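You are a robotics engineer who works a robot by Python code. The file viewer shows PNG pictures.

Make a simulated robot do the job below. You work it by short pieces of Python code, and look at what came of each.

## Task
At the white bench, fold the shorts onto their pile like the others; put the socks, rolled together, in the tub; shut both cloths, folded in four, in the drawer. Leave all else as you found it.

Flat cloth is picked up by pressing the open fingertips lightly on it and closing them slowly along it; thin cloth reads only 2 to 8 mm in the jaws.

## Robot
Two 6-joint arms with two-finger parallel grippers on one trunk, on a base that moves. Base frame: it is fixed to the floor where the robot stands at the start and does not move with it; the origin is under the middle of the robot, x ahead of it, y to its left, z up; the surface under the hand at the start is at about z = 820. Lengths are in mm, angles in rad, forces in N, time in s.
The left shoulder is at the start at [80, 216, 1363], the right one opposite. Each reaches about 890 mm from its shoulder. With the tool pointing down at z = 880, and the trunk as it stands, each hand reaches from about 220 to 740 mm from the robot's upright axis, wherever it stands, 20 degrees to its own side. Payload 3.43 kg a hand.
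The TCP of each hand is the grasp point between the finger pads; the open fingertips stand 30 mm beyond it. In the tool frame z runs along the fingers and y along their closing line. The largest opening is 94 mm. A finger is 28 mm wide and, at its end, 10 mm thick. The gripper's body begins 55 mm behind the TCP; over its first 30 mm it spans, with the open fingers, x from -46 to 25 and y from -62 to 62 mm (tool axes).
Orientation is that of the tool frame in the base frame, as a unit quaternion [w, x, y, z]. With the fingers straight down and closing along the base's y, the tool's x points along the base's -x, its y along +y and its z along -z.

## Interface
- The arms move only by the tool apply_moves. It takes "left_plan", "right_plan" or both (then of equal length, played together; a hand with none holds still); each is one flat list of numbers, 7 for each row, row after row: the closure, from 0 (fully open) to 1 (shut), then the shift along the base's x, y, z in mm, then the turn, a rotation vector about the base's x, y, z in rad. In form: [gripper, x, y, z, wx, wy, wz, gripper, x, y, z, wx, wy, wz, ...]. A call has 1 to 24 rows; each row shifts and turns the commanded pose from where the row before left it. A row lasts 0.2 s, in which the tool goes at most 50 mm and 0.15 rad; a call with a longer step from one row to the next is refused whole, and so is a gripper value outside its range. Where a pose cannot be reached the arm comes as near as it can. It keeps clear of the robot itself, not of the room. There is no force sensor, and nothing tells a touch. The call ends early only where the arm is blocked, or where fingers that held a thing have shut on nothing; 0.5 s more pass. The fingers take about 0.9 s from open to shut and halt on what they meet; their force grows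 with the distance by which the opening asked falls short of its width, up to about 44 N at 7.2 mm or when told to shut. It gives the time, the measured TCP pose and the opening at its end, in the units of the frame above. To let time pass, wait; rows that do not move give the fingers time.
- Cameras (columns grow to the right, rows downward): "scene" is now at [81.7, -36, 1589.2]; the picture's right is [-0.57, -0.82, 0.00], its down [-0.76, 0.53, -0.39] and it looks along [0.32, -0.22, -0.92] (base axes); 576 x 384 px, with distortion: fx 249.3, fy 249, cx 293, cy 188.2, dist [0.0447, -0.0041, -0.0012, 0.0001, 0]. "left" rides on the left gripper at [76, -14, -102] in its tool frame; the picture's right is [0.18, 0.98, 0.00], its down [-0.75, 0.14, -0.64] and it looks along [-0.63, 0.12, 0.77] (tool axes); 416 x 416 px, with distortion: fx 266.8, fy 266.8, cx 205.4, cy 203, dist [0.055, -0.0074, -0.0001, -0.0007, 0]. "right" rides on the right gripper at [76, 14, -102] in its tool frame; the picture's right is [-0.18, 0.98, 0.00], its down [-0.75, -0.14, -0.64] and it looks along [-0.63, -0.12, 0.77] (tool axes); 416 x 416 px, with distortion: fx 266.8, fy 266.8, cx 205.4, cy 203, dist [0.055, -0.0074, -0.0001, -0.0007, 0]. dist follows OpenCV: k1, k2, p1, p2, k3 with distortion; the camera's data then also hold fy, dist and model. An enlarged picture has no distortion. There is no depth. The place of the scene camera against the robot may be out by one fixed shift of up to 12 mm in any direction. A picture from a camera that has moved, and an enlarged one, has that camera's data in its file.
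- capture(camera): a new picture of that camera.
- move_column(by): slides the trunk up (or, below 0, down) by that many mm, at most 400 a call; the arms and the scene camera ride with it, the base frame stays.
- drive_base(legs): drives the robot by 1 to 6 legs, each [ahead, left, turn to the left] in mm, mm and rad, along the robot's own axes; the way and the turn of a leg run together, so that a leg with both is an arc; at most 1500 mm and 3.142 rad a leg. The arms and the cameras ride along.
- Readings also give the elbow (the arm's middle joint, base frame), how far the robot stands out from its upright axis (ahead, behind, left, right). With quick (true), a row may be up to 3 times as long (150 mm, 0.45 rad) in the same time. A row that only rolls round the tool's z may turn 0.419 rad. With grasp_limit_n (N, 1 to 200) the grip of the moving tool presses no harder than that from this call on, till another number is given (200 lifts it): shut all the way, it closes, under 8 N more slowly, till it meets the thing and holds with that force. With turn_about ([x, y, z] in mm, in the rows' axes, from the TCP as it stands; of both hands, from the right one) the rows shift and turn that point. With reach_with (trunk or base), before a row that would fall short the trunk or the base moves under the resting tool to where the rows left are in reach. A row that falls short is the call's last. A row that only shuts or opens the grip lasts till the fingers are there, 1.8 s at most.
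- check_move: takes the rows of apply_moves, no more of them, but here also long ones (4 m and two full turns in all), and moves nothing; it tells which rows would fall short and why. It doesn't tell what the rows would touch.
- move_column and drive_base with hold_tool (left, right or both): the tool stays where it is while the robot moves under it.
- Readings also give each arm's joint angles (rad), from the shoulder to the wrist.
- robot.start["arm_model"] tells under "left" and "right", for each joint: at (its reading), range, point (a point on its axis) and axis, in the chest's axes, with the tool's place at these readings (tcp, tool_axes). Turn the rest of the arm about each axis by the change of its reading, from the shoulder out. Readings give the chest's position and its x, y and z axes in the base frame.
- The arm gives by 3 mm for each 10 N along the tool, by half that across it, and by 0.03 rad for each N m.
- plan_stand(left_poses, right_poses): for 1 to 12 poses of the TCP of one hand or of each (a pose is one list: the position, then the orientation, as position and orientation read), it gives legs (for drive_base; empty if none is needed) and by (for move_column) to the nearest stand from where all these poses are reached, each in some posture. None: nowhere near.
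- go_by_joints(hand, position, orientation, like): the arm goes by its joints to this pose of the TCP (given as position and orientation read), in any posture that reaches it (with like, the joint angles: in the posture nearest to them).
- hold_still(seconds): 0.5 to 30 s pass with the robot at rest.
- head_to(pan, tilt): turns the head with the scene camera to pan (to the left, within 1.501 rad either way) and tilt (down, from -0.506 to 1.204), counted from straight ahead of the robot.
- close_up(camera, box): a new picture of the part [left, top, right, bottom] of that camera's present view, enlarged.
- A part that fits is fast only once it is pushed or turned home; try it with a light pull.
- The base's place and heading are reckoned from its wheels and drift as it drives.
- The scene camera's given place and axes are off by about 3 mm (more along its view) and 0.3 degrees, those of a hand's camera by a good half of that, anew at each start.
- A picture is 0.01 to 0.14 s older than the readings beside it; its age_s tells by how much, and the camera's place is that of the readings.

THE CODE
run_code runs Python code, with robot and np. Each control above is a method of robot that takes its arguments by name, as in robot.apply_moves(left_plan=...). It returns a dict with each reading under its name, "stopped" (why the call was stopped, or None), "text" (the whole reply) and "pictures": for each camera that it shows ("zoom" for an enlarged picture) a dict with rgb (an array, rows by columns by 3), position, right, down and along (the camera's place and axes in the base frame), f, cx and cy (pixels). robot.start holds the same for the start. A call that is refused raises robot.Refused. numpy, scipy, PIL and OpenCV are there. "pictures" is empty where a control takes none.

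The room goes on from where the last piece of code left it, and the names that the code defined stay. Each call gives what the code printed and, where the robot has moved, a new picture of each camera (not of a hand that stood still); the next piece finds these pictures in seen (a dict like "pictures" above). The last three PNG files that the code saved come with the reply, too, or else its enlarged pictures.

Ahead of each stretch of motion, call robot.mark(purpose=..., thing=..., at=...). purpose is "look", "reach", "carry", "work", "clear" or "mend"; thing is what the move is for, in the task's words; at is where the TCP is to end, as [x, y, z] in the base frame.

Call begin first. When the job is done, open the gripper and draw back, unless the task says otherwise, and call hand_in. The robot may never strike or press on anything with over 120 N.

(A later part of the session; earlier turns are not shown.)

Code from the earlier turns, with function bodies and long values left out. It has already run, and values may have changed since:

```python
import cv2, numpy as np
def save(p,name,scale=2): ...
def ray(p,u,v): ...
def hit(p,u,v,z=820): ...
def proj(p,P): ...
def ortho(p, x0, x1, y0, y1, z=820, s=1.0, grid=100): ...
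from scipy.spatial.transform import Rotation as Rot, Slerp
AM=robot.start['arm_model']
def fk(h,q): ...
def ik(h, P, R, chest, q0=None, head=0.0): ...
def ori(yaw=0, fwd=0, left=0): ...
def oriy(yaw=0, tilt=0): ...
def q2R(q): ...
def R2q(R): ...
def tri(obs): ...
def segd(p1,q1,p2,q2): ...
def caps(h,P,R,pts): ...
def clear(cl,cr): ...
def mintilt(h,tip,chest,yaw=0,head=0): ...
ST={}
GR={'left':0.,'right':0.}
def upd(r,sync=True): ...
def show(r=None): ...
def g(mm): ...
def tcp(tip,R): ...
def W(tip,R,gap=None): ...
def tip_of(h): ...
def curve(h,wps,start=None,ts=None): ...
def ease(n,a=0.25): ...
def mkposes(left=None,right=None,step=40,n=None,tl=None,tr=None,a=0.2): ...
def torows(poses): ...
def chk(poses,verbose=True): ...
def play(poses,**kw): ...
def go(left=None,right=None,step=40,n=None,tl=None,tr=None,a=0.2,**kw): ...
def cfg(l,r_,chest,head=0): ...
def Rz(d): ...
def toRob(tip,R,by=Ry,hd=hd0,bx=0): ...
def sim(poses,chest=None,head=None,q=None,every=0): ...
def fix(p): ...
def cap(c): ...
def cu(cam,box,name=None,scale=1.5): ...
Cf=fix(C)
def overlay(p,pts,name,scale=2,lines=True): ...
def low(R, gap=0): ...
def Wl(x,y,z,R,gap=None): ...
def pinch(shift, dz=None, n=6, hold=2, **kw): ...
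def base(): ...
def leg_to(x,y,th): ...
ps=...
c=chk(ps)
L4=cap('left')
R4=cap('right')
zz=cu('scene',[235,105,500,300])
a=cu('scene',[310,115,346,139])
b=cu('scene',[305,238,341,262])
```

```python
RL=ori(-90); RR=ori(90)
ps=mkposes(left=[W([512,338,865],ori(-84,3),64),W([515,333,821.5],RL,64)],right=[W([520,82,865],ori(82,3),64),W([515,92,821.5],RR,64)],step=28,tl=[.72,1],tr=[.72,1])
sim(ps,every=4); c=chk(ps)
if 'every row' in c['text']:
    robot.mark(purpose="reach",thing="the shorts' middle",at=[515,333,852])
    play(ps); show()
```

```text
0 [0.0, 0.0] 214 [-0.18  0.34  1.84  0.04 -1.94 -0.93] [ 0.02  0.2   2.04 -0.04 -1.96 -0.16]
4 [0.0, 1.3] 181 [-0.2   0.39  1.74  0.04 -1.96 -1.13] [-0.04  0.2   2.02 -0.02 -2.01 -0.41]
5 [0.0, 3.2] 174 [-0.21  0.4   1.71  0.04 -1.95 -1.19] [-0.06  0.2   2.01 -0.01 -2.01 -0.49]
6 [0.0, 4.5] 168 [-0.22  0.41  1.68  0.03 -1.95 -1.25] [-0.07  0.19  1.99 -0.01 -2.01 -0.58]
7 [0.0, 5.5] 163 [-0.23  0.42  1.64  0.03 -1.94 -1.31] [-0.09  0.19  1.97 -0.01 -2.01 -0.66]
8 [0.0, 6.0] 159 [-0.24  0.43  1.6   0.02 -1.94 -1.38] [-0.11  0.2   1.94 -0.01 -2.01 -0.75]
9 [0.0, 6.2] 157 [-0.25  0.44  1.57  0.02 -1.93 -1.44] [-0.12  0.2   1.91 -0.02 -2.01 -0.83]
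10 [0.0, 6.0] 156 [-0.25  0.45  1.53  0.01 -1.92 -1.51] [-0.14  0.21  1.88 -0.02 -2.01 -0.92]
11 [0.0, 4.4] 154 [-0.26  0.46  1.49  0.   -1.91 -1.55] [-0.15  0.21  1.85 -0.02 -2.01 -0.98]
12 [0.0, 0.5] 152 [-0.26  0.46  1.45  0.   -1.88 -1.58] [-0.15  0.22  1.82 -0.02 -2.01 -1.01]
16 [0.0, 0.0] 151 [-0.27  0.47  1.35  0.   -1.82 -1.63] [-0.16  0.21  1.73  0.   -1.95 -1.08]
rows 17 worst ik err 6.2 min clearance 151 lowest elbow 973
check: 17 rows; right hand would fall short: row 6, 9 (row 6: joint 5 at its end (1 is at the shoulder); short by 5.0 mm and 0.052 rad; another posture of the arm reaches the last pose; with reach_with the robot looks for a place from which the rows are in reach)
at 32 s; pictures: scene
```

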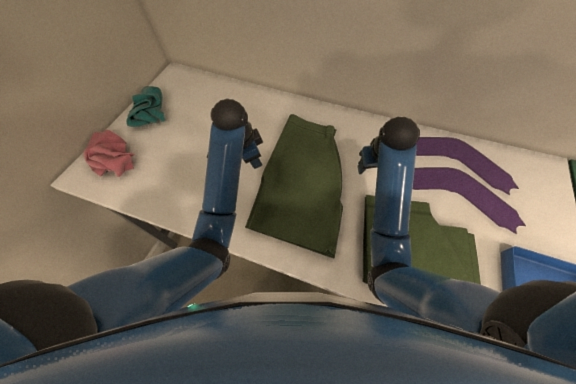

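```python
def autolean(poses,lim=1.97,chest=None,head=None):
    chest=np.array(chest if chest is not None else ST['chest position']); head=ST['robot x, y, heading'][2] if head is None else head
    out={}
    for h,ps in poses.items():
        q=np.array(ST[h+'_joint angles']); sh=chest+Rot.from_rotvec([0,0,head]).as_matrix()@np.array(AM[h]['point'][1]); need=[]; axs=[]
        for P,R,gg in ps:
            tp=P+30*R[:,2]; d=(P-205*R[:,2])-sh; d[2]=0; d/=np.linalg.norm(d); ax=np.cross(d,[0,0,1.]); axs.append(ax)
            for a in np.arange(0,50,1.5):
                R1=Rot.from_rotvec(ax*np.radians(a)).as_matrix()@R
                q1,e,_=ik(h,tp-30*R1[:,2],R1,chest,q,head)
                if q1[5]>-lim or q1[5]>-1.5: break
            q=q1; need.append(a)
        need=np.array(need); n=len(need)
        env=np.array([max(need[j]-2.0*abs(i-j) for j in range(n)) for i in range(n)]).clip(0)
        if need[-1]==0: env=np.maximum(need,np.minimum(env,3.0*np.arange(n)[::-1]))
        elif need[-1]>0: print(h,'final pose leaned by',env[-1])
        env=np.maximum(need,np.minimum(env,3.0*(np.arange(n)+1)))
        o=[]
        for (P,R,gg),a,ax in zip(ps,env,axs):
            tp=P+30*R[:,2]; R1=Rot.from_rotvec(ax*np.radians(a)).as_matrix()@R; o.append((tp-30*R1[:,2],R1,gg))
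        out[h]=o
    return out
def okrows(ps): return all(np.linalg.norm(v[:,1:4],axis=1).max()<49.9 and np.linalg.norm(v[:,4:],axis=1).max()<0.1495 for v in torows(ps).values())
def plan(left=None,right=None,step=40,n=None,tl=None,tr=None,a=0.2,lean=True):
    ps=mkposes(left,right,step,n,tl,tr,a)
    if not lean: return ps
    while True:
        p2=autolean(ps)
        if okrows(p2): return p2
        ps=mkposes(left,right,step,len(next(iter(ps.values())))+1,tl,tr,a)
def run(ps,purpose=None,thing=None,**kw):
    sim(ps); c=chk(ps)
    if 'every row' not in c['text']: raise RuntimeError('not in reach; nothing moved')
    if purpose:
        h='right' if 'right' in ps else 'left'
        robot.mark(purpose=purpose,thing=thing,at=[round(float(x)) for x in ps[h][-1][0]])
    r=play(ps,**kw); show(); return r
ps=plan(left=[W([512,338,865],ori(-84,3),64),W([515,333,821.5],RL,64)],right=[W([520,82,865],ori(82,3),64),W([515,92,821.5],RR,64)],step=32,tl=[.72,1],tr=[.72,1])
run(ps,"reach","the shorts' middle");
```

```text
rows 15 worst ik err 0 min clearance 151 lowest elbow 968
check: 15 rows; every row is in reach
t 35.5 stopped None base [-2.9, 71.3, 0.333] chest z 1321.1
  left [515.4 331.  854.8] tip [515.5 331.  824.8] err [ 0.4 -2.   3.3] rot err 0.003 gap 63.6 q [-0.28  0.48  0.    1.35  0.   -1.82 -1.63]
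  right [514.9  90.2 854.5] tip [514.9  90.3 824.5] err [-0.1 -1.8  3. ] rot err 0.005 gap 63.4 q [-0.15  0.21  0.    1.74  0.   -1.95 -1.08]
at 36 s; pictures: scene, right, left
```

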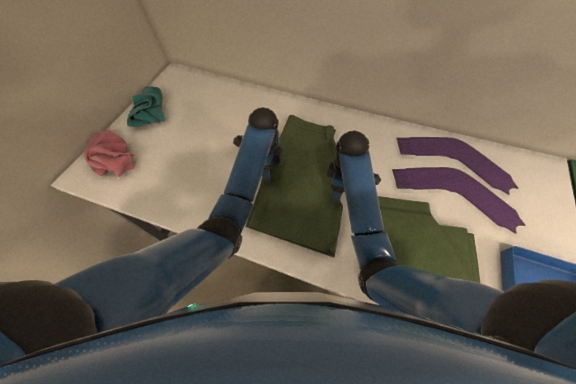

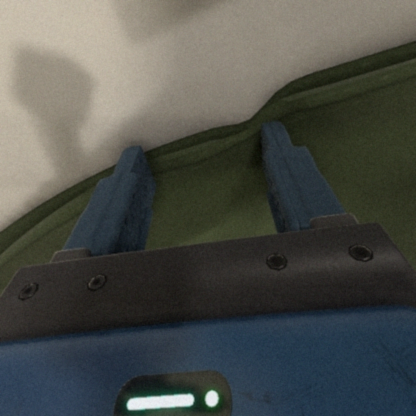

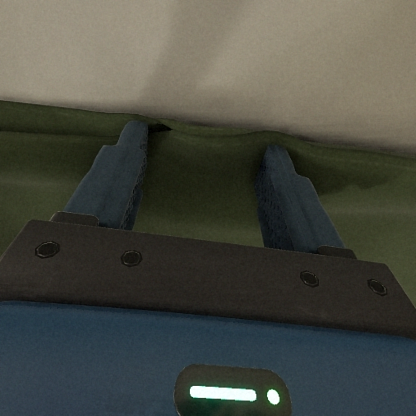

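```python
pinch({'left':[0,0,0],'right':[0,0,0]},n=9); show()
def hands(name='a.png',box=[110,50,310,250],s=1.7):
    a=cu('left',box); b=cu('right',box)
    save(np.concatenate([a['rgb'],b['rgb']],1),name,s)
hands()
```

```text
t 44.9 stopped None base [-2.8, 71.3, 0.333] chest z 1320.9
  left [515.2 330.7 856.8] tip [515.3 330.7 826.8] err [ 0.2 -2.3  5.3] rot err 0.004 gap 8.4 q [-0.27  0.48  0.    1.35  0.   -1.83 -1.63]
  right [514.9  90.9 855.5] tip [515.1  91.1 825.5] err [-0.1 -1.1  4. ] rot err 0.008 gap 9.0 q [-0.15  0.22  0.    1.74  0.   -1.95 -1.09]
at 45 s; pictures: scene, right, left, a.png
```

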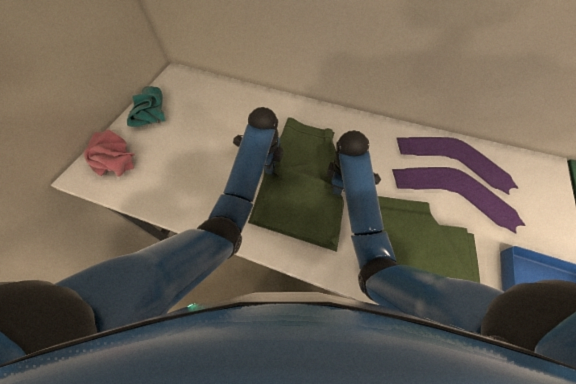

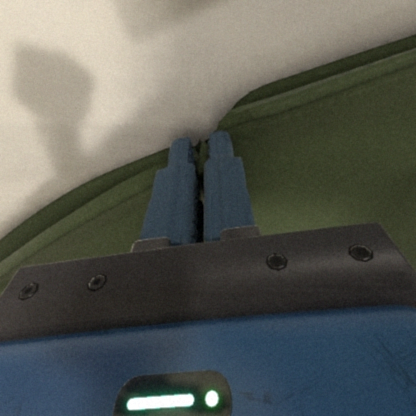

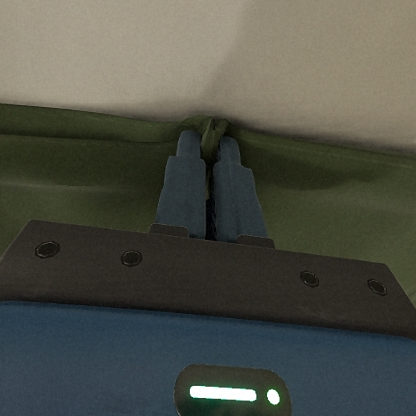

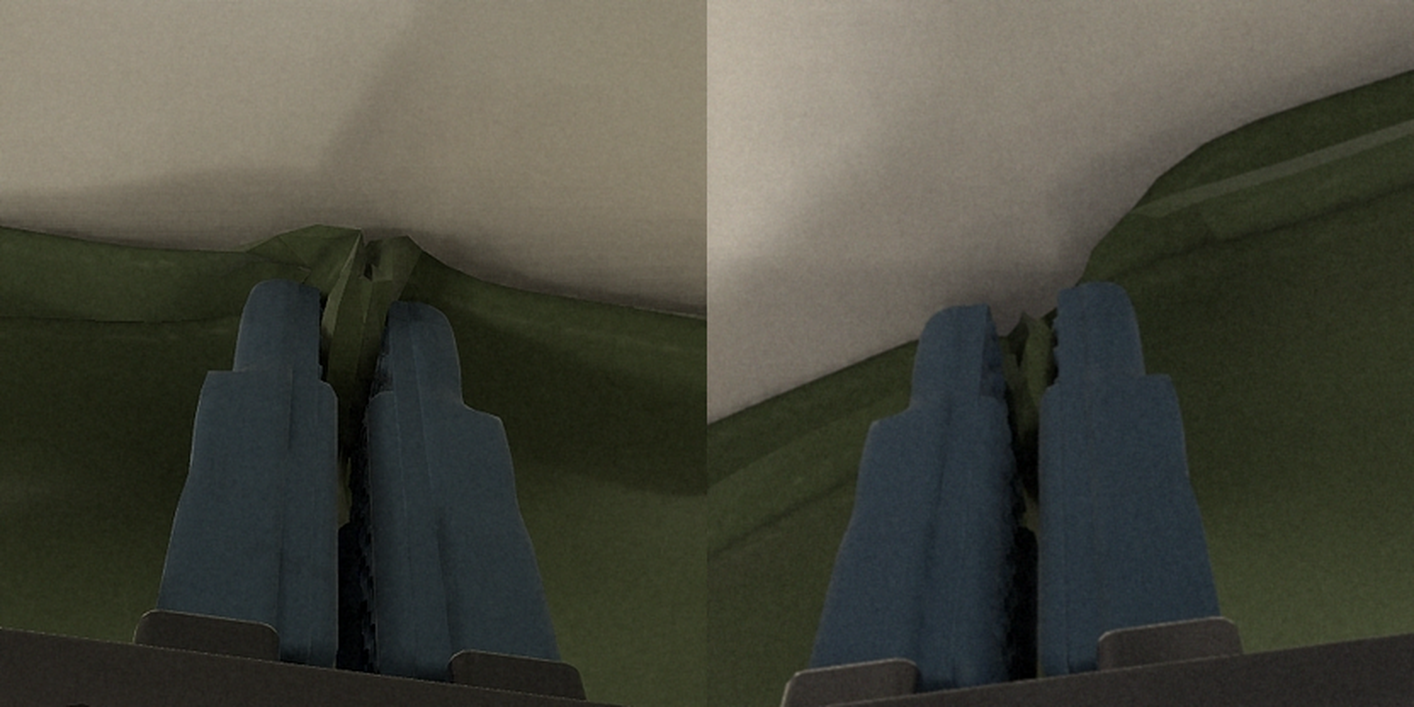

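```python
def rob(x,y,z):
    c=np.array(ST['chest position']); return np.array([c[0],c[1],0])+Rz(np.degrees(base()[2]))@np.array([x,y,z],float)
hd=np.degrees(base()[2])
def held(yawline,tilt,side): return Rz(yawline)@ori(-90 if side=='left' else 90,tilt)
tl0,tr0=tip_of('left'),tip_of('right')
mid0=(tl0+tr0)/2; mid1=rob(615,-35,1085)
def pair(mid,yaw,tilt,w=240,gap=None):
    d=Rz(yaw)@np.array([0,w/2,0]); return W(np.array(mid)+d,held(yaw,tilt,'left'),gap),W(np.array(mid)-d,held(yaw,tilt,'right'),gap)
w=[pair([mid0[0]+3,mid0[1],900],2,10),pair([mid0[0]+25,mid0[1]+5,1000],10,32),pair(mid1,hd,50)]
ps=plan(left=[a for a,b in w],right=[b for a,b in w],step=32,tl=[.25,.62,1],tr=[.25,.62,1])
run(ps,"work","fold the shorts across");
z=cu('scene',[180,40,440,260],'b.png',2)
```

```text
rows 13 worst ik err 0 min clearance 150 lowest elbow 970
check: 13 rows; every row is in reach
t 48.7 stopped None base [-2.8, 71.3, 0.333] chest z 1320.9
  left [ 526.7  342.3 1104. ] tip [ 548.4  349.8 1084.7] err [ 0.2 -1.5 -0.3] rot err 0.002 gap 6.3 q [-0.36  0.37  0.    2.17 -0.28 -1.69 -1.36]
  right [ 604.7  116.3 1104.2] tip [ 626.3  123.8 1084.8] err [-0.3 -0.7 -0.1] rot err 0.006 gap 7.3 q [-0.17  0.33  0.    2.23 -0.13 -1.7  -1.48]
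at 49 s; pictures: scene, right, left, b.png
```

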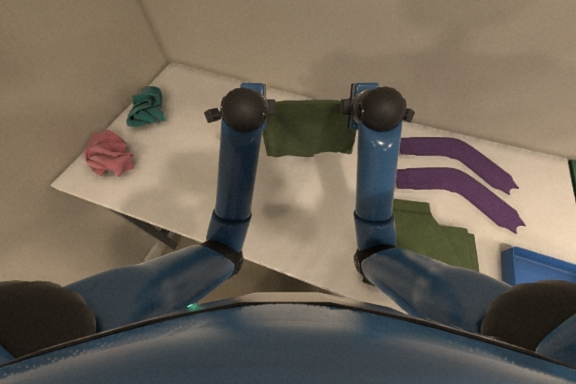

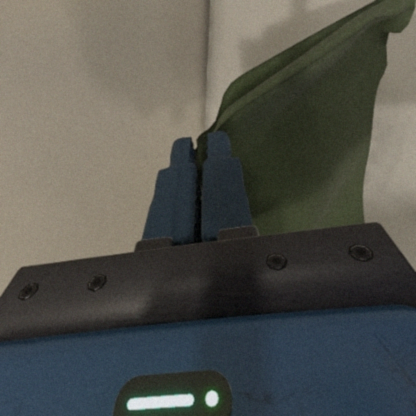

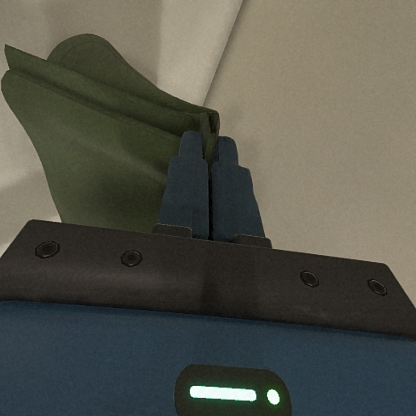

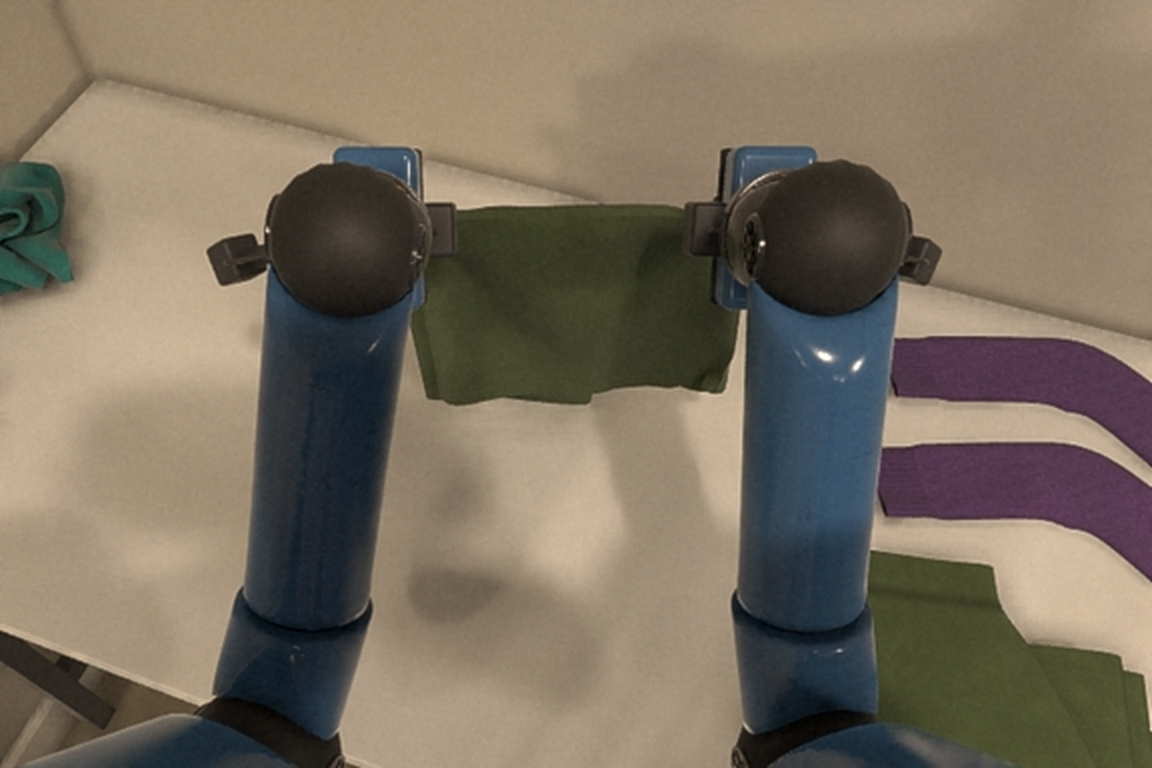

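```python
L5=cap('left'); R5=cap('right'); S=cap('scene')
def hitplane(p,u,v,P0,n):
    o,r=ray(p,u,v); return o+r*((np.array(P0)-o)@n)/(r@n)
n=Rz(hd)@[0,1,0]
for uv in [(88,35),(55,50),(7,45),(3,80)]:
    for off in (15,-10): print(uv,off,hitplane(L5,*uv,tip_of('left')+n*off,n).round())
print('waist right corner',tri([(z,590/2,403/2),(L5,50,57)]))
for uv in [(993,566),(1120,655),(1141,673)]: print(hit(z,uv[0]/2,uv[1]/2,842).round())
```

```text
(88, 35) 15 [584. 380. 908.]
(88, 35) -10 [653. 377. 803.]
(55, 50) 15 [536. 363. 948.]
(55, 50) -10 [585. 354. 860.]
(7, 45) 15 [513. 355. 938.]
(7, 45) -10 [552. 342. 845.]
(3, 80) 15 [488. 346. 994.]
(3, 80) -10 [517. 330. 926.]
waist right corner (array([823.60584908, 272.97229243, 495.57923984]), [43.61808636991253, 43.61808636991244])
[ 558. -193.  842.]
[ 507. -301.  842.]
[ 496. -318.  842.]
at 51 s; pictures: none, as the robot has not moved
```

```python
for zz_ in (845,860,880):
    p=hit(z,590/2,403/2,zz_); p2=hit(z,450/2,403/2,zz_); print(zz_,Rz(-hd)@(p-tip_of('left')),Rz(-hd)@(p2-tip_of('left')))
PA=10.7
def uv2w(u,v,z): return Rz(PA)@np.array([u,v,z],float)
b0=base(); bb=np.array([b0[0],b0[1],0]); mid=(tip_of('left')+tip_of('right'))/2*[1,1,0]
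Q=Rz(PA-hd); nb=uv2w(495,-234,0)-Q@(mid-bb); print(nb)
robot.mark(purpose="carry",thing="the shorts onto their pile",at=[330,-300,885])
r=robot.drive_base(legs=[leg_to(nb[0],nb[1],np.radians(PA))]); upd(r); show()
z=cu('scene',[180,60,440,300],'b.png',2)
```

```text
845 [   9.45793425 -162.57566452 -240.        ] [   8.96798156  -23.34879    -240.        ]
860 [  -1.84268312 -161.08591355 -225.        ] [  -2.32220981  -24.82173321 -225.        ]
880 [ -16.91017295 -159.09957893 -205.        ] [ -17.3757983   -26.78565747 -205.        ]
[ -78.40205254 -216.88356797    0.        ]
t 54.0 stopped None base [-76.3, -215.2, 0.195] chest z 1320.9
  left [ 487.2  -20.4 1103.2] tip [ 509.8  -16.  1083.9] err [0. 0. 0.] rot err 0.0 gap 6.3 q [-0.36  0.37  0.    2.17 -0.28 -1.69 -1.36]
  right [ 533.2 -255.1 1103.7] tip [ 555.7 -250.6 1084.3] err [0. 0. 0.] rot err 0.0 gap 7.3 q [-0.16  0.33  0.    2.23 -0.13 -1.7  -1.48]
at 54 s; pictures: scene, right, left, b.png
```

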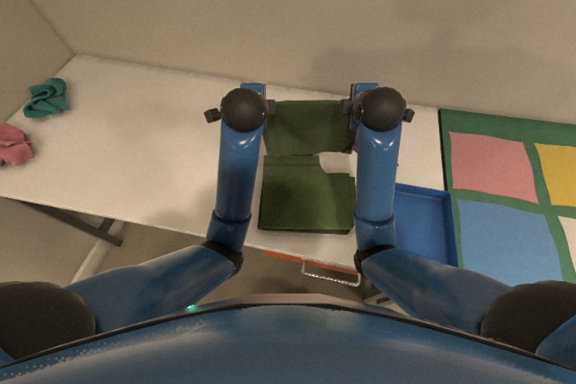

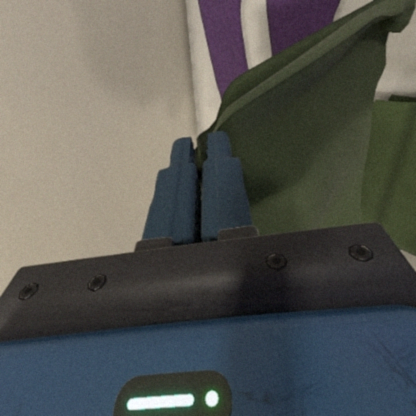

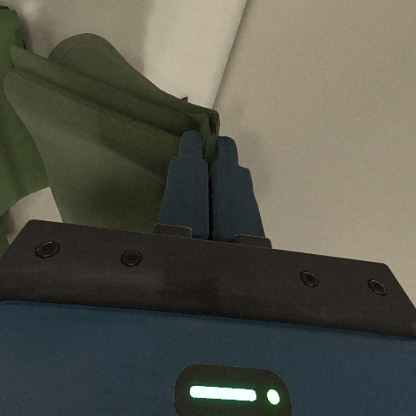

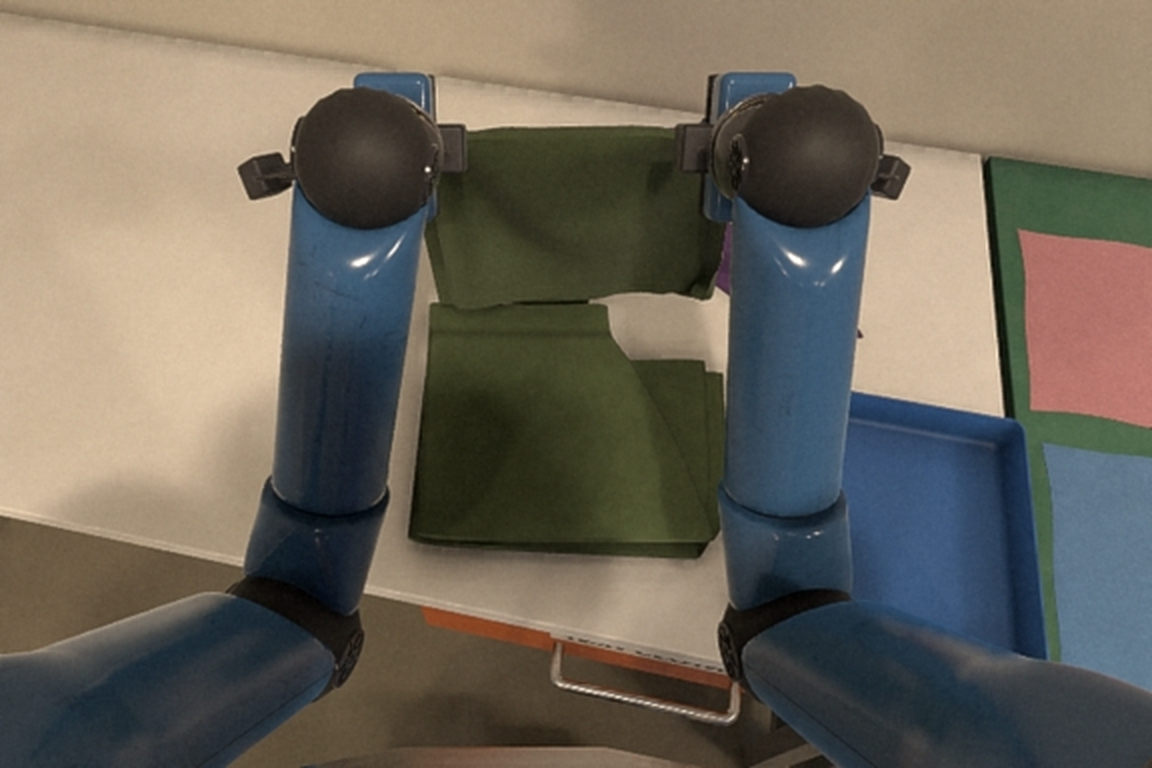

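```python
def touv(P): return (Rz(-PA)@np.array(P)).round(1)
for nm,uv,h in [('far left',(430,304),842),('far right',(607,305),842),('near left',(416,540),838),('near right',(712,541),838),('hem r',(704,361),836),('low near left',(409,538),826)]:
    print(nm,touv(hit(z,uv[0]/2-.25,uv[1]/2-.25,h)))
print(touv(tip_of('left')),touv(tip_of('right')))
cu('scene',[270,235,380,300],'a.png',2)
cu('left',[0,0,240,240],'b.png',2);
```

```text
far left [512.8 -98.2 842. ]
far right [ 513.7 -291.8  842. ]
near left [ 242.3 -103.3  838. ]
near right [ 244.4 -378.9  838. ]
hem r [ 445.7 -392.1  836. ]
low near left [248.6 -94.8 826. ]
[ 497.9 -110.3 1083.9] [ 499.5 -349.4 1084.3]
at 56 s; pictures: a.png, b.png
```

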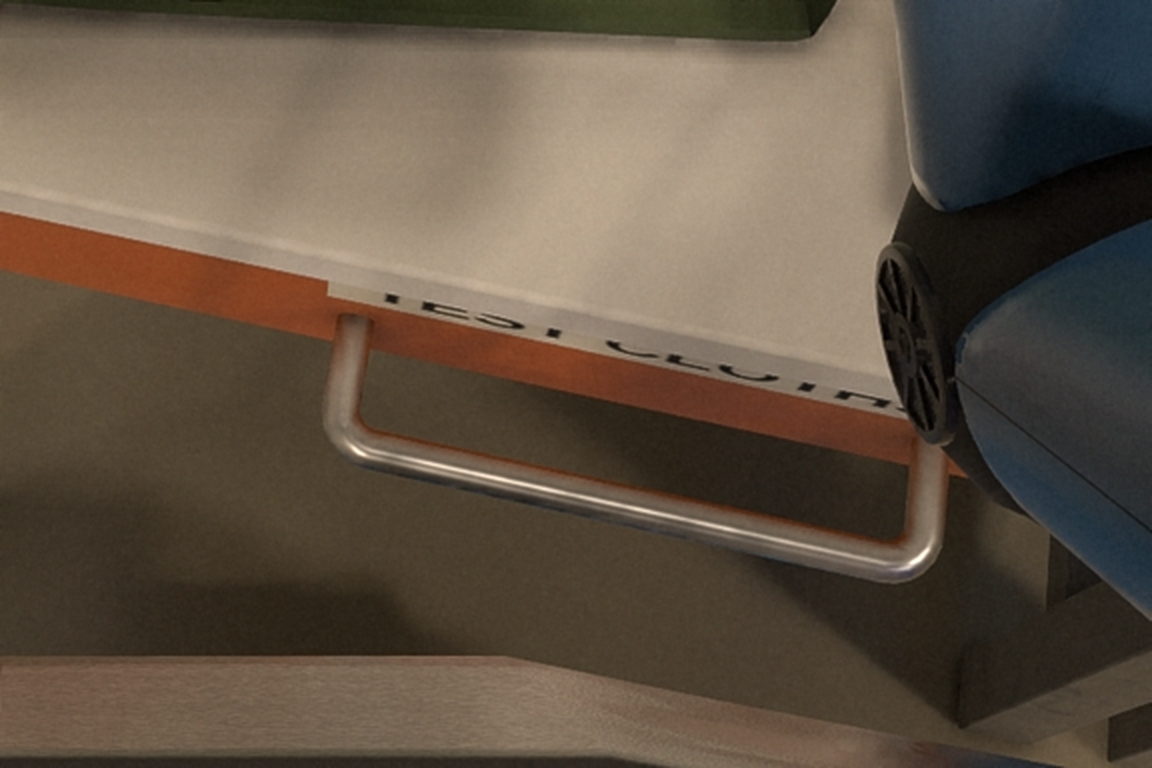

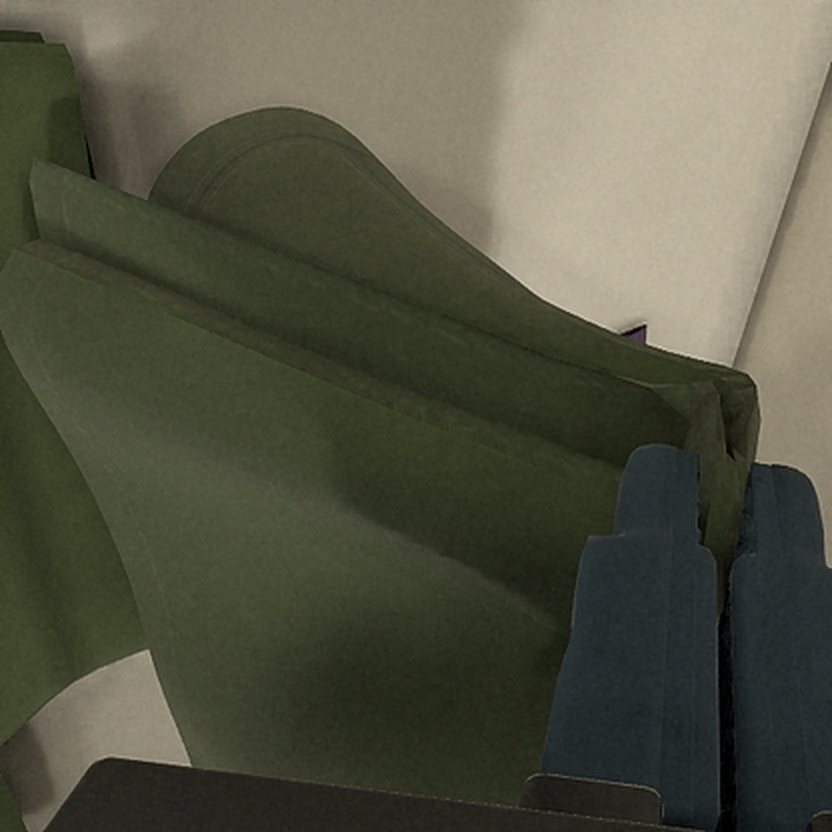

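```python
w=[pair(uv2w(452,-235,1032),PA,50),pair(uv2w(385,-236,968),PA,46)]
ps=plan(left=[a for a,b in w],right=[b for a,b in w],step=26,a=0.15)
run(ps,"carry","the shorts onto their pile");
z=cu('scene',[180,60,440,300],'b.png',2)
```

```text
rows 8 worst ik err 0 min clearance 149 lowest elbow 957
check: 8 rows; every row is in reach
t 58.1 stopped None base [-76.3, -215.5, 0.195] chest z 1320.9
  left [377.7 -49.1 990.3] tip [399.  -45.  969.5] err [-0.9 -2.6  1.5] rot err 0.005 gap 6.3 q [-0.5  -0.05  0.    2.32 -0.35 -1.53 -1.2 ]
  right [ 421.8 -284.8  989.5] tip [ 443.1 -280.7  968.7] err [-1.4 -2.5  0.7] rot err 0.005 gap 7.3 q [-0.22 -0.14  0.    2.41 -0.16 -1.47 -1.4 ]
at 58 s; pictures: scene, right, left, b.png
```

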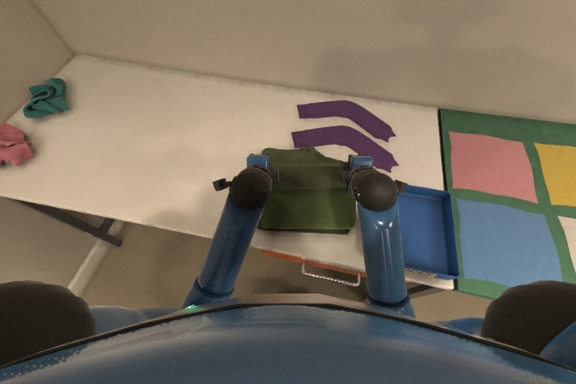

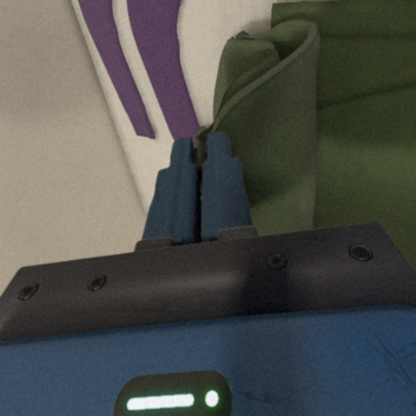

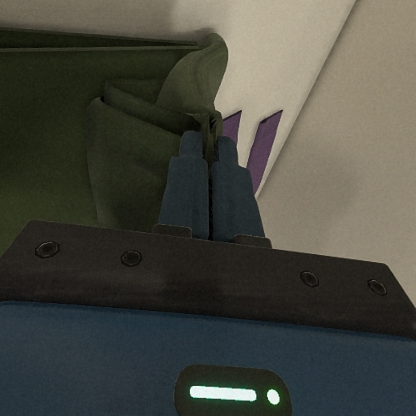

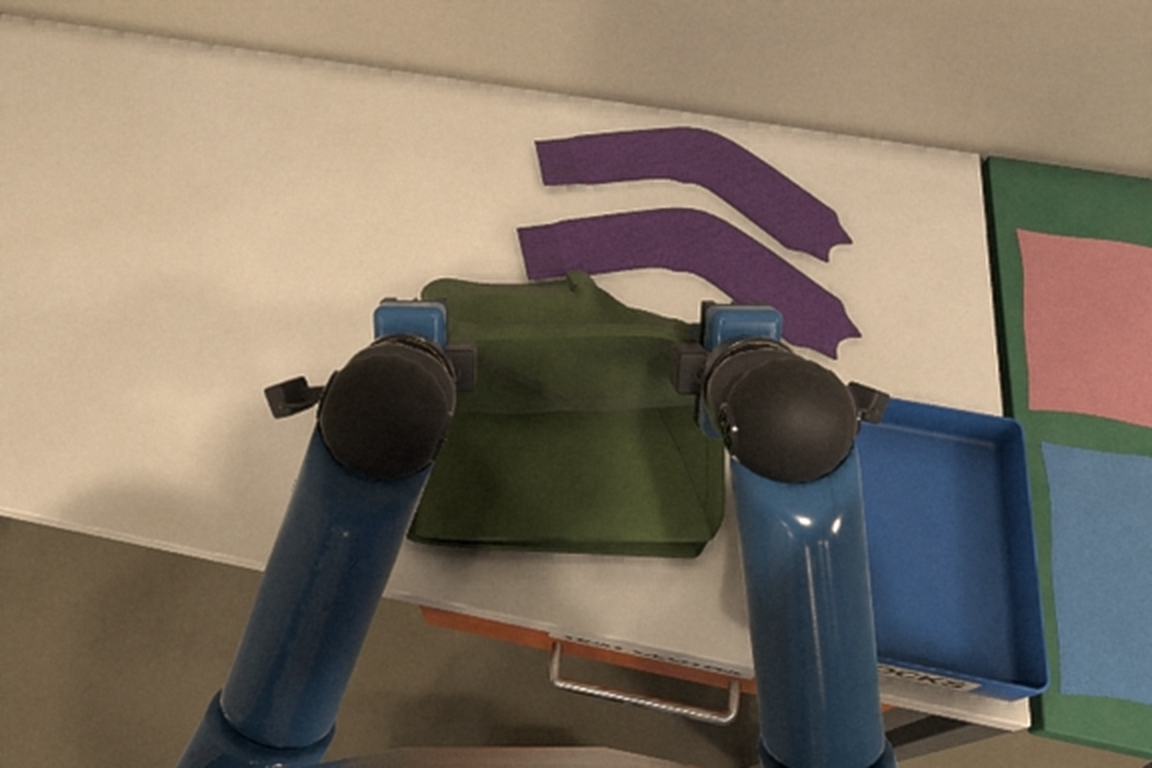

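```python
a=cu('left',[50,10,270,230]); b=cu('right',[170,0,390,220])
save(np.concatenate([a['rgb'],b['rgb']],1),'a.png',1.9)
cu('scene',[255,130,365,215],'b.png',2);
```

```text
at 58 s; pictures: a.png, b.png
```

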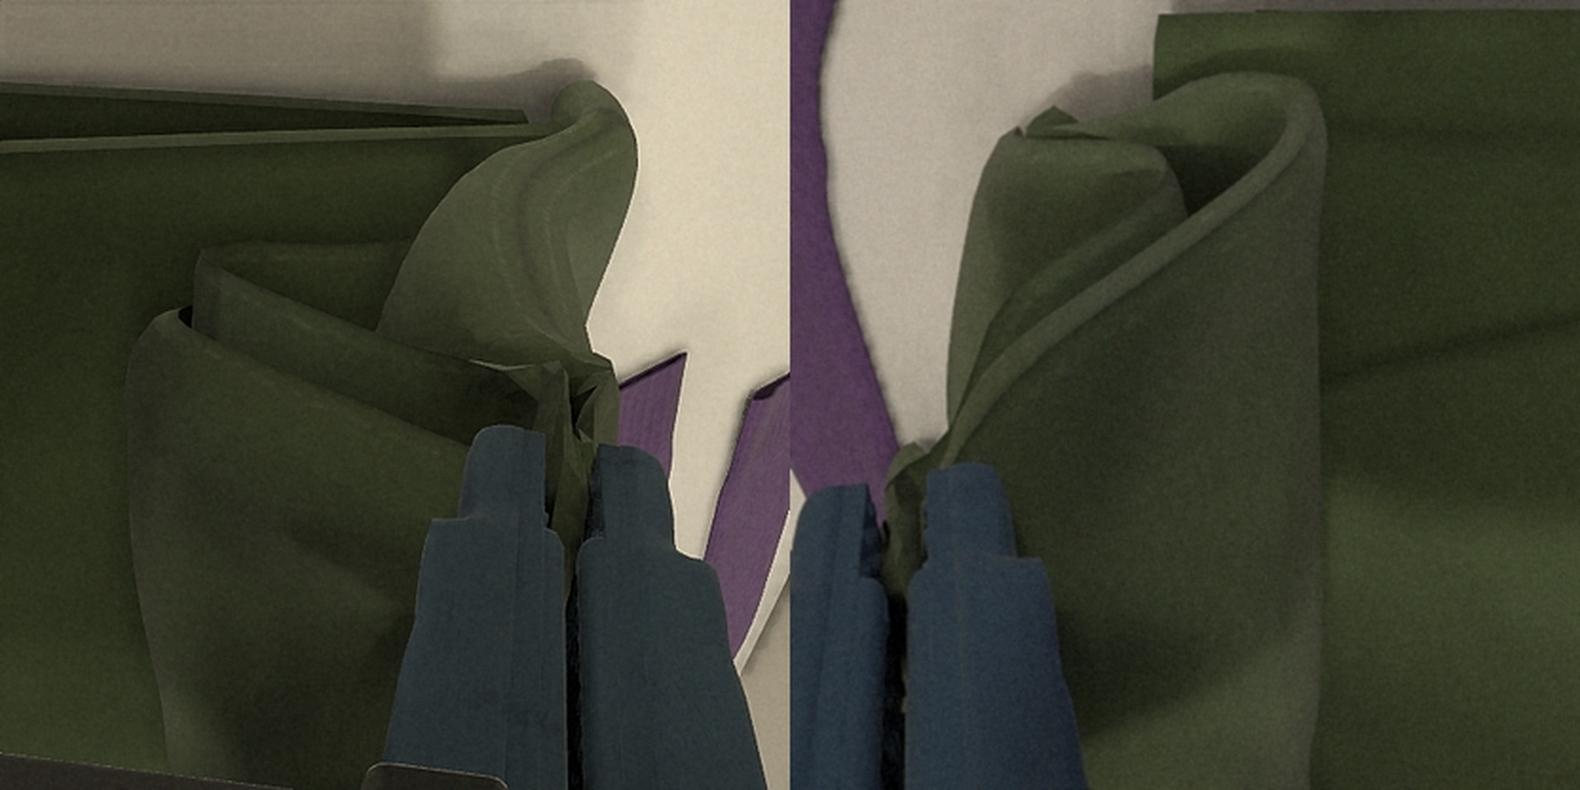

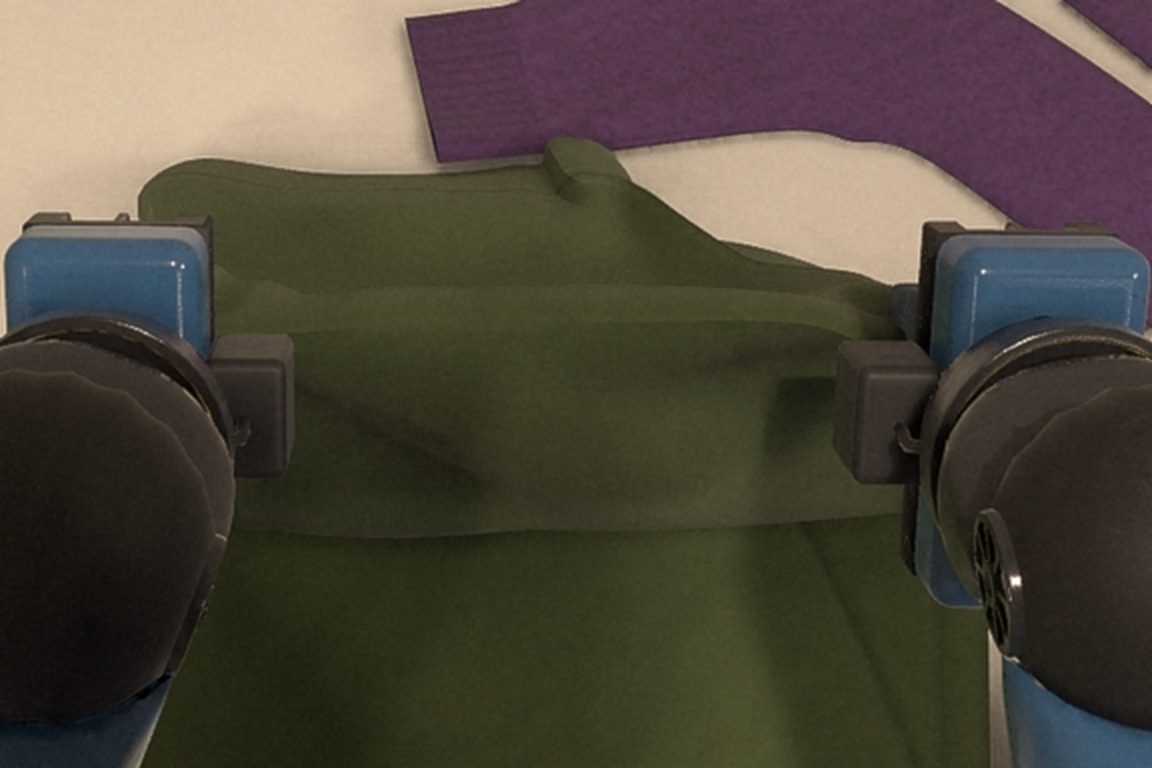

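```python
w=[pair(uv2w(322,-234,925),PA,41),pair(uv2w(274,-234,870),PA,36)]
ps=plan(left=[a for a,b in w],right=[b for a,b in w],step=24,a=0.15)
run(ps,"carry","the shorts onto their pile");
z=cu('scene',[210,110,410,300],'b.png',2)
```

```text
rows 8 worst ik err 0 min clearance 150 lowest elbow 957
check: 8 rows; every row is in reach
t 60.2 stopped None base [-76.4, -215.5, 0.195] chest z 1321.0
  left [271.7 -66.4 895.8] tip [289.1 -63.1 871.6] err [-1.4 -2.   1.5] rot err 0.003 gap 6.3 q [-0.67 -0.35  0.    2.33 -0.37 -1.47 -0.97]
  right [ 315.9 -302.2  895.2] tip [ 333.2 -298.8  870.9] err [-1.7 -2.   0.9] rot err 0.003 gap 7.1 q [-0.33 -0.48  0.    2.41 -0.2  -1.34 -1.25]
at 60 s; pictures: scene, right, left, b.png
```

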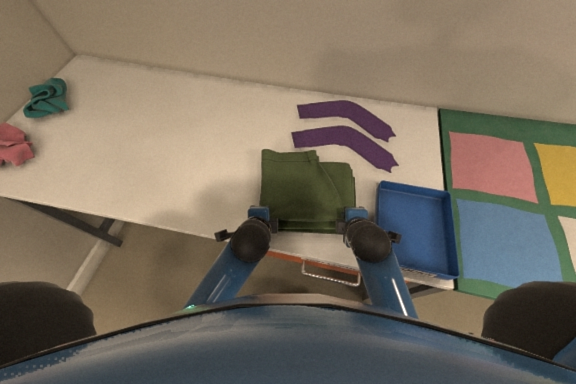

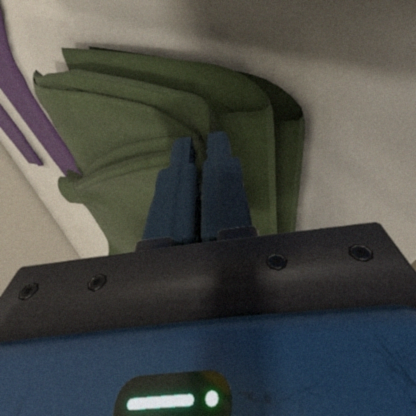

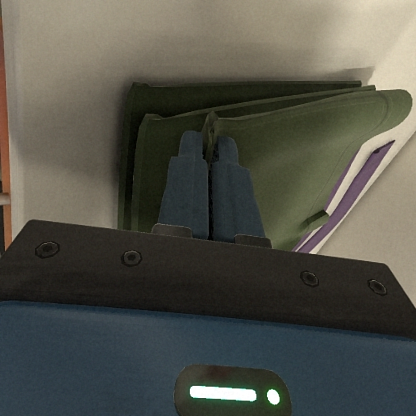

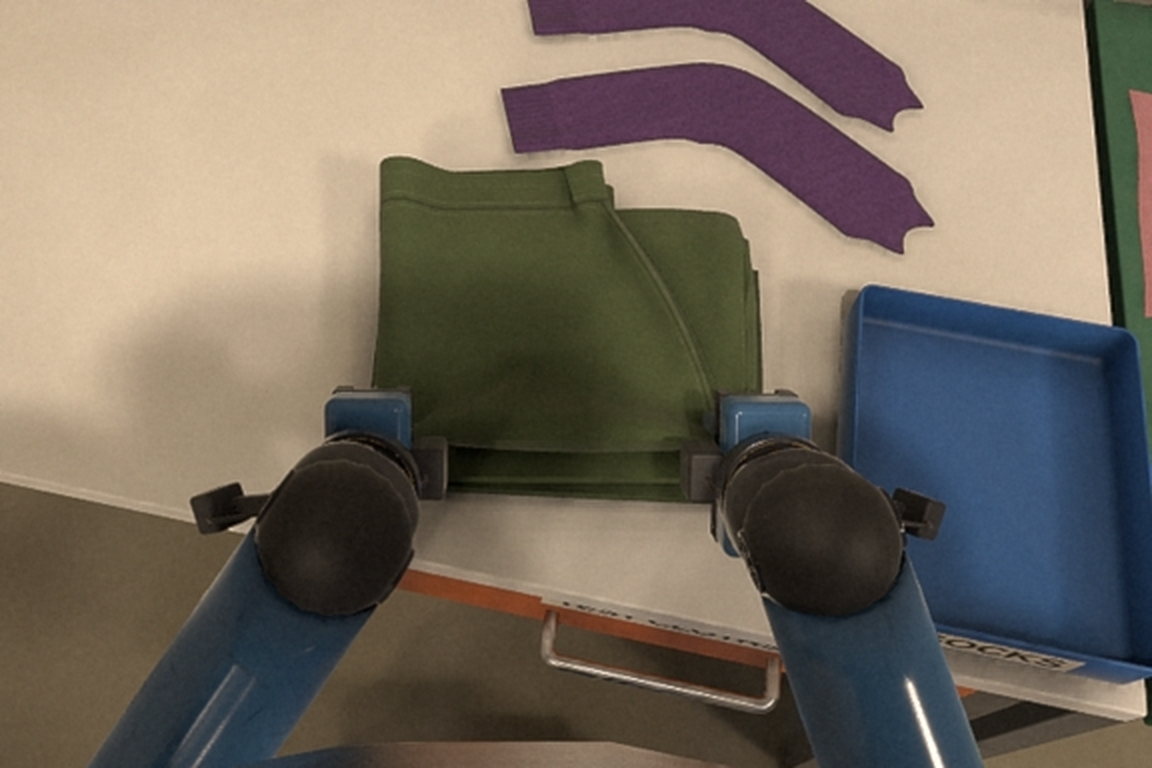

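```python
for nm,uv,h in [('waist mid',(500,171),855),('waist right',(612,185),848),('hem',(680,209),848),('fold mid',(570,450),880),('pile near',(570,485),838),('left edge',(379,300),860)]:
    print(nm,touv(hit(z,uv[0]/2-.25,uv[1]/2-.25,h)))
L=cap('left'); 
print(touv(hit(L,147,116,840)),touv(hit(L,134,82,828)),touv(hit(L,372,90,840)))
```

```text
waist mid [ 517.9 -193.7  855. ]
waist right [ 509.2 -290.4  848. ]
hem [ 484.5 -347.2  848. ]
fold mid [ 250.8 -247.5  880. ]
pile near [ 240.3 -249.6  838. ]
left edge [384.7 -99.9 860. ]
[ 251.1 -103.1  840. ] [249.  -89.3 828. ] [517.7 -99.9 840. ]
at 60 s; pictures: none, as the robot has not moved
```

```python
a1,b1=pair(uv2w(270,-233,863),PA,36)
ps=plan(left=[a1],right=[b1],n=2,lean=False); run(ps,"carry","the shorts onto their pile")
a2,b2=pair(uv2w(269,-233,867),PA,36,gap=30)
a3,b3=pair(uv2w(246,-233,902),PA,36,w=256,gap=40)
a4,b4=pair(uv2w(330,-233,975),PA,34,w=300,gap=44)
hd=np.degrees(base()[2])
a5=W(rob(690,175,935),Rz(hd)@oriy(10,27),46); b5=W(rob(690,-170,935),Rz(hd)@oriy(-10,24),46)
ps=plan(left=[a2,a3,a4,a5],right=[b2,b3,b4,b5],n=24,tl=[.12,.25,.45,1],tr=[.12,.25,.45,1],a=0.1)
run(ps,"clear","the shorts")
z=cu('scene',[210,110,410,300],'b.png',2)
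```

```text
rows 2 worst ik err 0 min clearance 150 lowest elbow 969
check: 2 rows; every row is in reach
t 61.1 stopped None base [-76.4, -215.5, 0.195] chest z 1321.0
  left [267.5 -66.6 889.7] tip [285.  -63.3 865.6] err [-1.5 -2.4  2.4] rot err 0.008 gap 6.9 q [-0.68 -0.37  0.    2.33 -0.38 -1.44 -0.95]
  right [ 311.9 -302.5  888.7] tip [ 329.3 -299.1  864.5] err [-1.6 -2.5  1.4] rot err 0.005 gap 7.6 q [-0.34 -0.49  0.    2.4  -0.21 -1.31 -1.23]
7 [0.0, 7.4] 174 [-0.63 -0.32  2.52 -0.34 -1.66 -1.08] [-0.3  -0.43  2.57 -0.18 -1.55 -1.32]
8 [0.0, 9.3] 185 [-0.54 -0.22  2.53 -0.3  -1.75 -1.17] [-0.23 -0.3   2.57 -0.14 -1.68 -1.39]
9 [0.0, 1.7] 200 [-0.46 -0.12  2.51 -0.26 -1.83 -1.25] [-0.16 -0.19  2.57 -0.1  -1.78 -1.45]
rows 24 worst ik err 9.3 min clearance 150 lowest elbow 957
check: 24 rows; right hand would fall short: row 8, 9 (row 8: joint 3 at its end (1 is at the shoulder); short by 26.0 mm and 0.0 rad; another posture of the arm reaches the last pose; with reach_with the robot looks for a place from which the rows are in reach)
Traceback (most recent call last):
  File "code40", line 10, in <module>
    run(ps,"clear","the shorts")
    ~~~^^^^^^^^^^^^^^^^^^^^^^^^^
  File "code30", line 34, in run
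    if 'every row' not in c['text']: raise RuntimeError('not in reach; nothing moved')
                                     ^^^^^^^^^^^^^^^^^^^^^^^^^^^^^^^^^^^^^^^^^^^^^^^^^
RuntimeError: not in reach; nothing moved
at 61 s; pictures: scene, right, left
```

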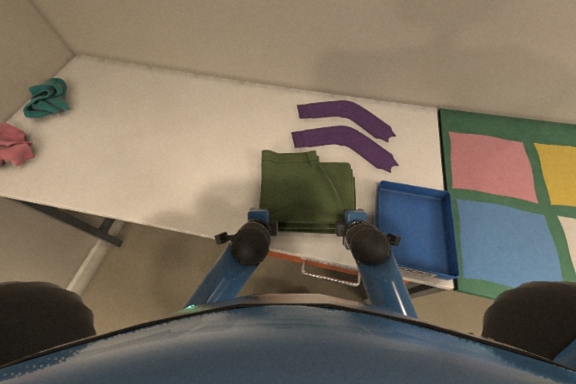

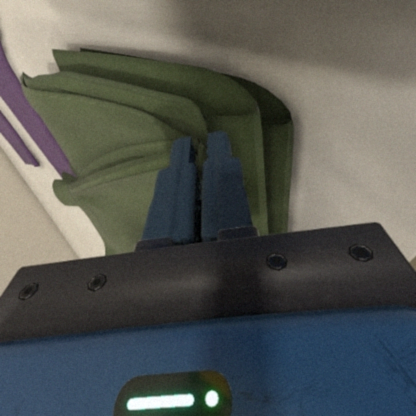

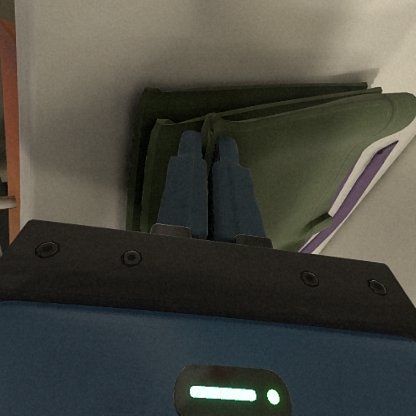

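```python
a2,b2=pair(uv2w(269,-233,868),PA,36,w=244,gap=32)
a3,b3=pair(uv2w(264,-233,882),PA,34,w=320,gap=40)
a4,b4=pair(uv2w(370,-233,955),PA,32,w=335,gap=44)
ps=plan(left=[a2,a3,a4,a5],right=[b2,b3,b4,b5],n=24,tl=[.12,.27,.47,1],tr=[.12,.27,.47,1],a=0.1)
run(ps,"clear","the shorts")
z=cu('scene',[210,110,410,300],'b.png',2)
```

```text
rows 25 worst ik err 0 min clearance 150 lowest elbow 957
check: 25 rows; every row is in reach
t 68.2 stopped None base [-76.4, -215.5, 0.195] chest z 1320.9
  left [552.7  80.  962.5] tip [565.3  84.9 935.7] err [-1.2 -2.5  0.8] rot err 0.003 gap 44.1 q [-0.12  0.52  0.    1.56 -0.13 -1.62  0.26]
  right [ 620.4 -253.3  962.1] tip [ 632.6 -253.1  934.7] err [-0.9 -2.  -0.3] rot err 0.003 gap 47.0 q [-0.12  0.55  0.    1.52 -0.12 -1.66  0.26]
at 68 s; pictures: scene, right, left, b.png
```

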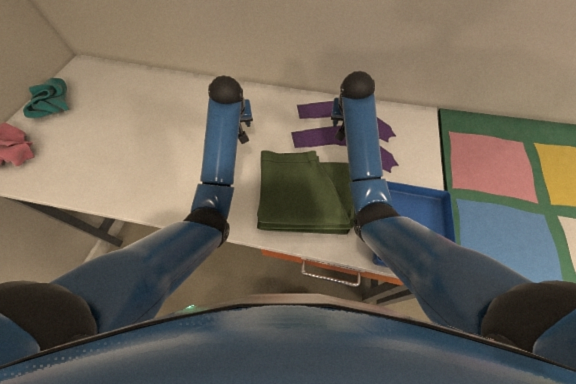

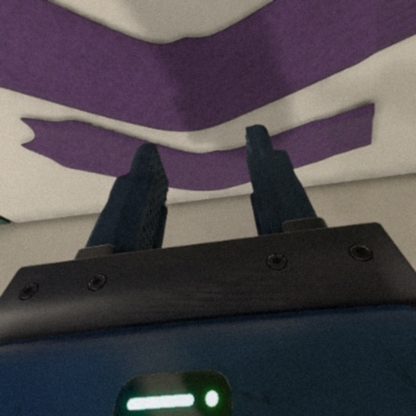

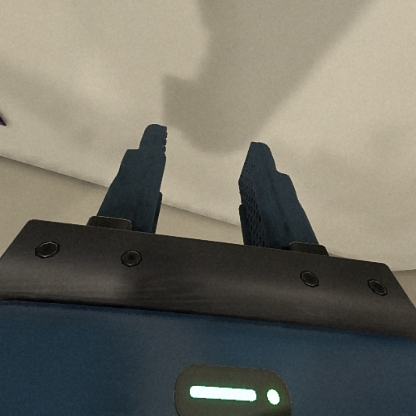

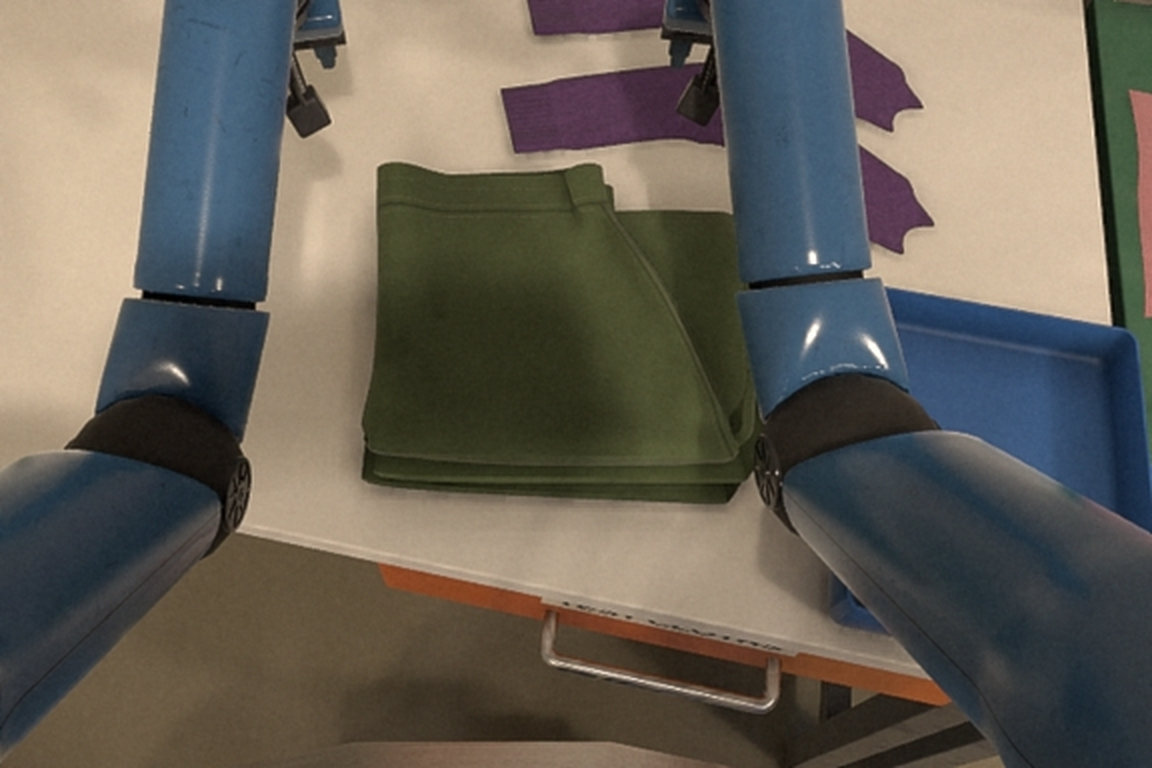

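```python
zh=z
print('handle left bend',tri([(zh,549/2,657/2),(Cf,703/2,600/2)]))
print('handle right bend',tri([(zh,768/2,706/2),(Cf,815/2,601/2)]))
print('bench edge',hit(zh,300/2,543/2,820).round(),hit(zh,900/2,664/2,820).round())
for zz_ in(720,750,780): print(zz_,hit(zh,549/2,657/2,zz_).round(),hit(zh,768/2,706/2,zz_).round(),hit(Cf,703/2,600/2,zz_).round(),hit(Cf,815/2,601/2,zz_).round())
def chkpose(h,P,R):
    rows=torows({h:[(np.array(P,float),R,GR[h])]})[h]
    return robot.check_move(**{h+'_plan':[float(x) for x in rows.ravel()]})['text']
for x in(220,190,160,130,100):
    R=Rz(hd)@ori(0,-20,-35)
    print(x,chkpose('left',tcp(rob(x,0,740),R),R)[:170])
```

```text
handle left bend (array([ 188.31537396, -206.00524436,  670.34462695]), [3.7669978653570957, 3.7669978653570455])
handle right bend (array([ 186.47450225, -388.73795277,  675.47924308]), [1.4552700190994838, 1.455270019099481])
bench edge [206. -14. 820.] [ 205. -447.  820.]
720 [ 182. -208.  720.] [ 179. -380.  720.] [ 180. -194.  720.] [ 181. -370.  720.]
750 [ 176. -208.  750.] [ 173. -374.  750.] [ 177. -187.  750.] [ 178. -357.  750.]
780 [ 170. -208.  780.] [ 167. -368.  780.] [ 174. -181.  780.] [ 174. -345.  780.]
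220 every row is in reach
190 every row is in reach
160 every row is in reach
130 left hand would fall short: row 1 (row 1: the arm would meet the robot's body; short by 25.0 mm and 0.052 rad; no clear posture reaches the last pose from here; it does w
100 left hand would fall short: row 1 (row 1: the arm would meet the robot's body; short by 66.0 mm and 0.122 rad; no clear posture reaches the last pose from here; it does w
at 68 s; pictures: scene
```

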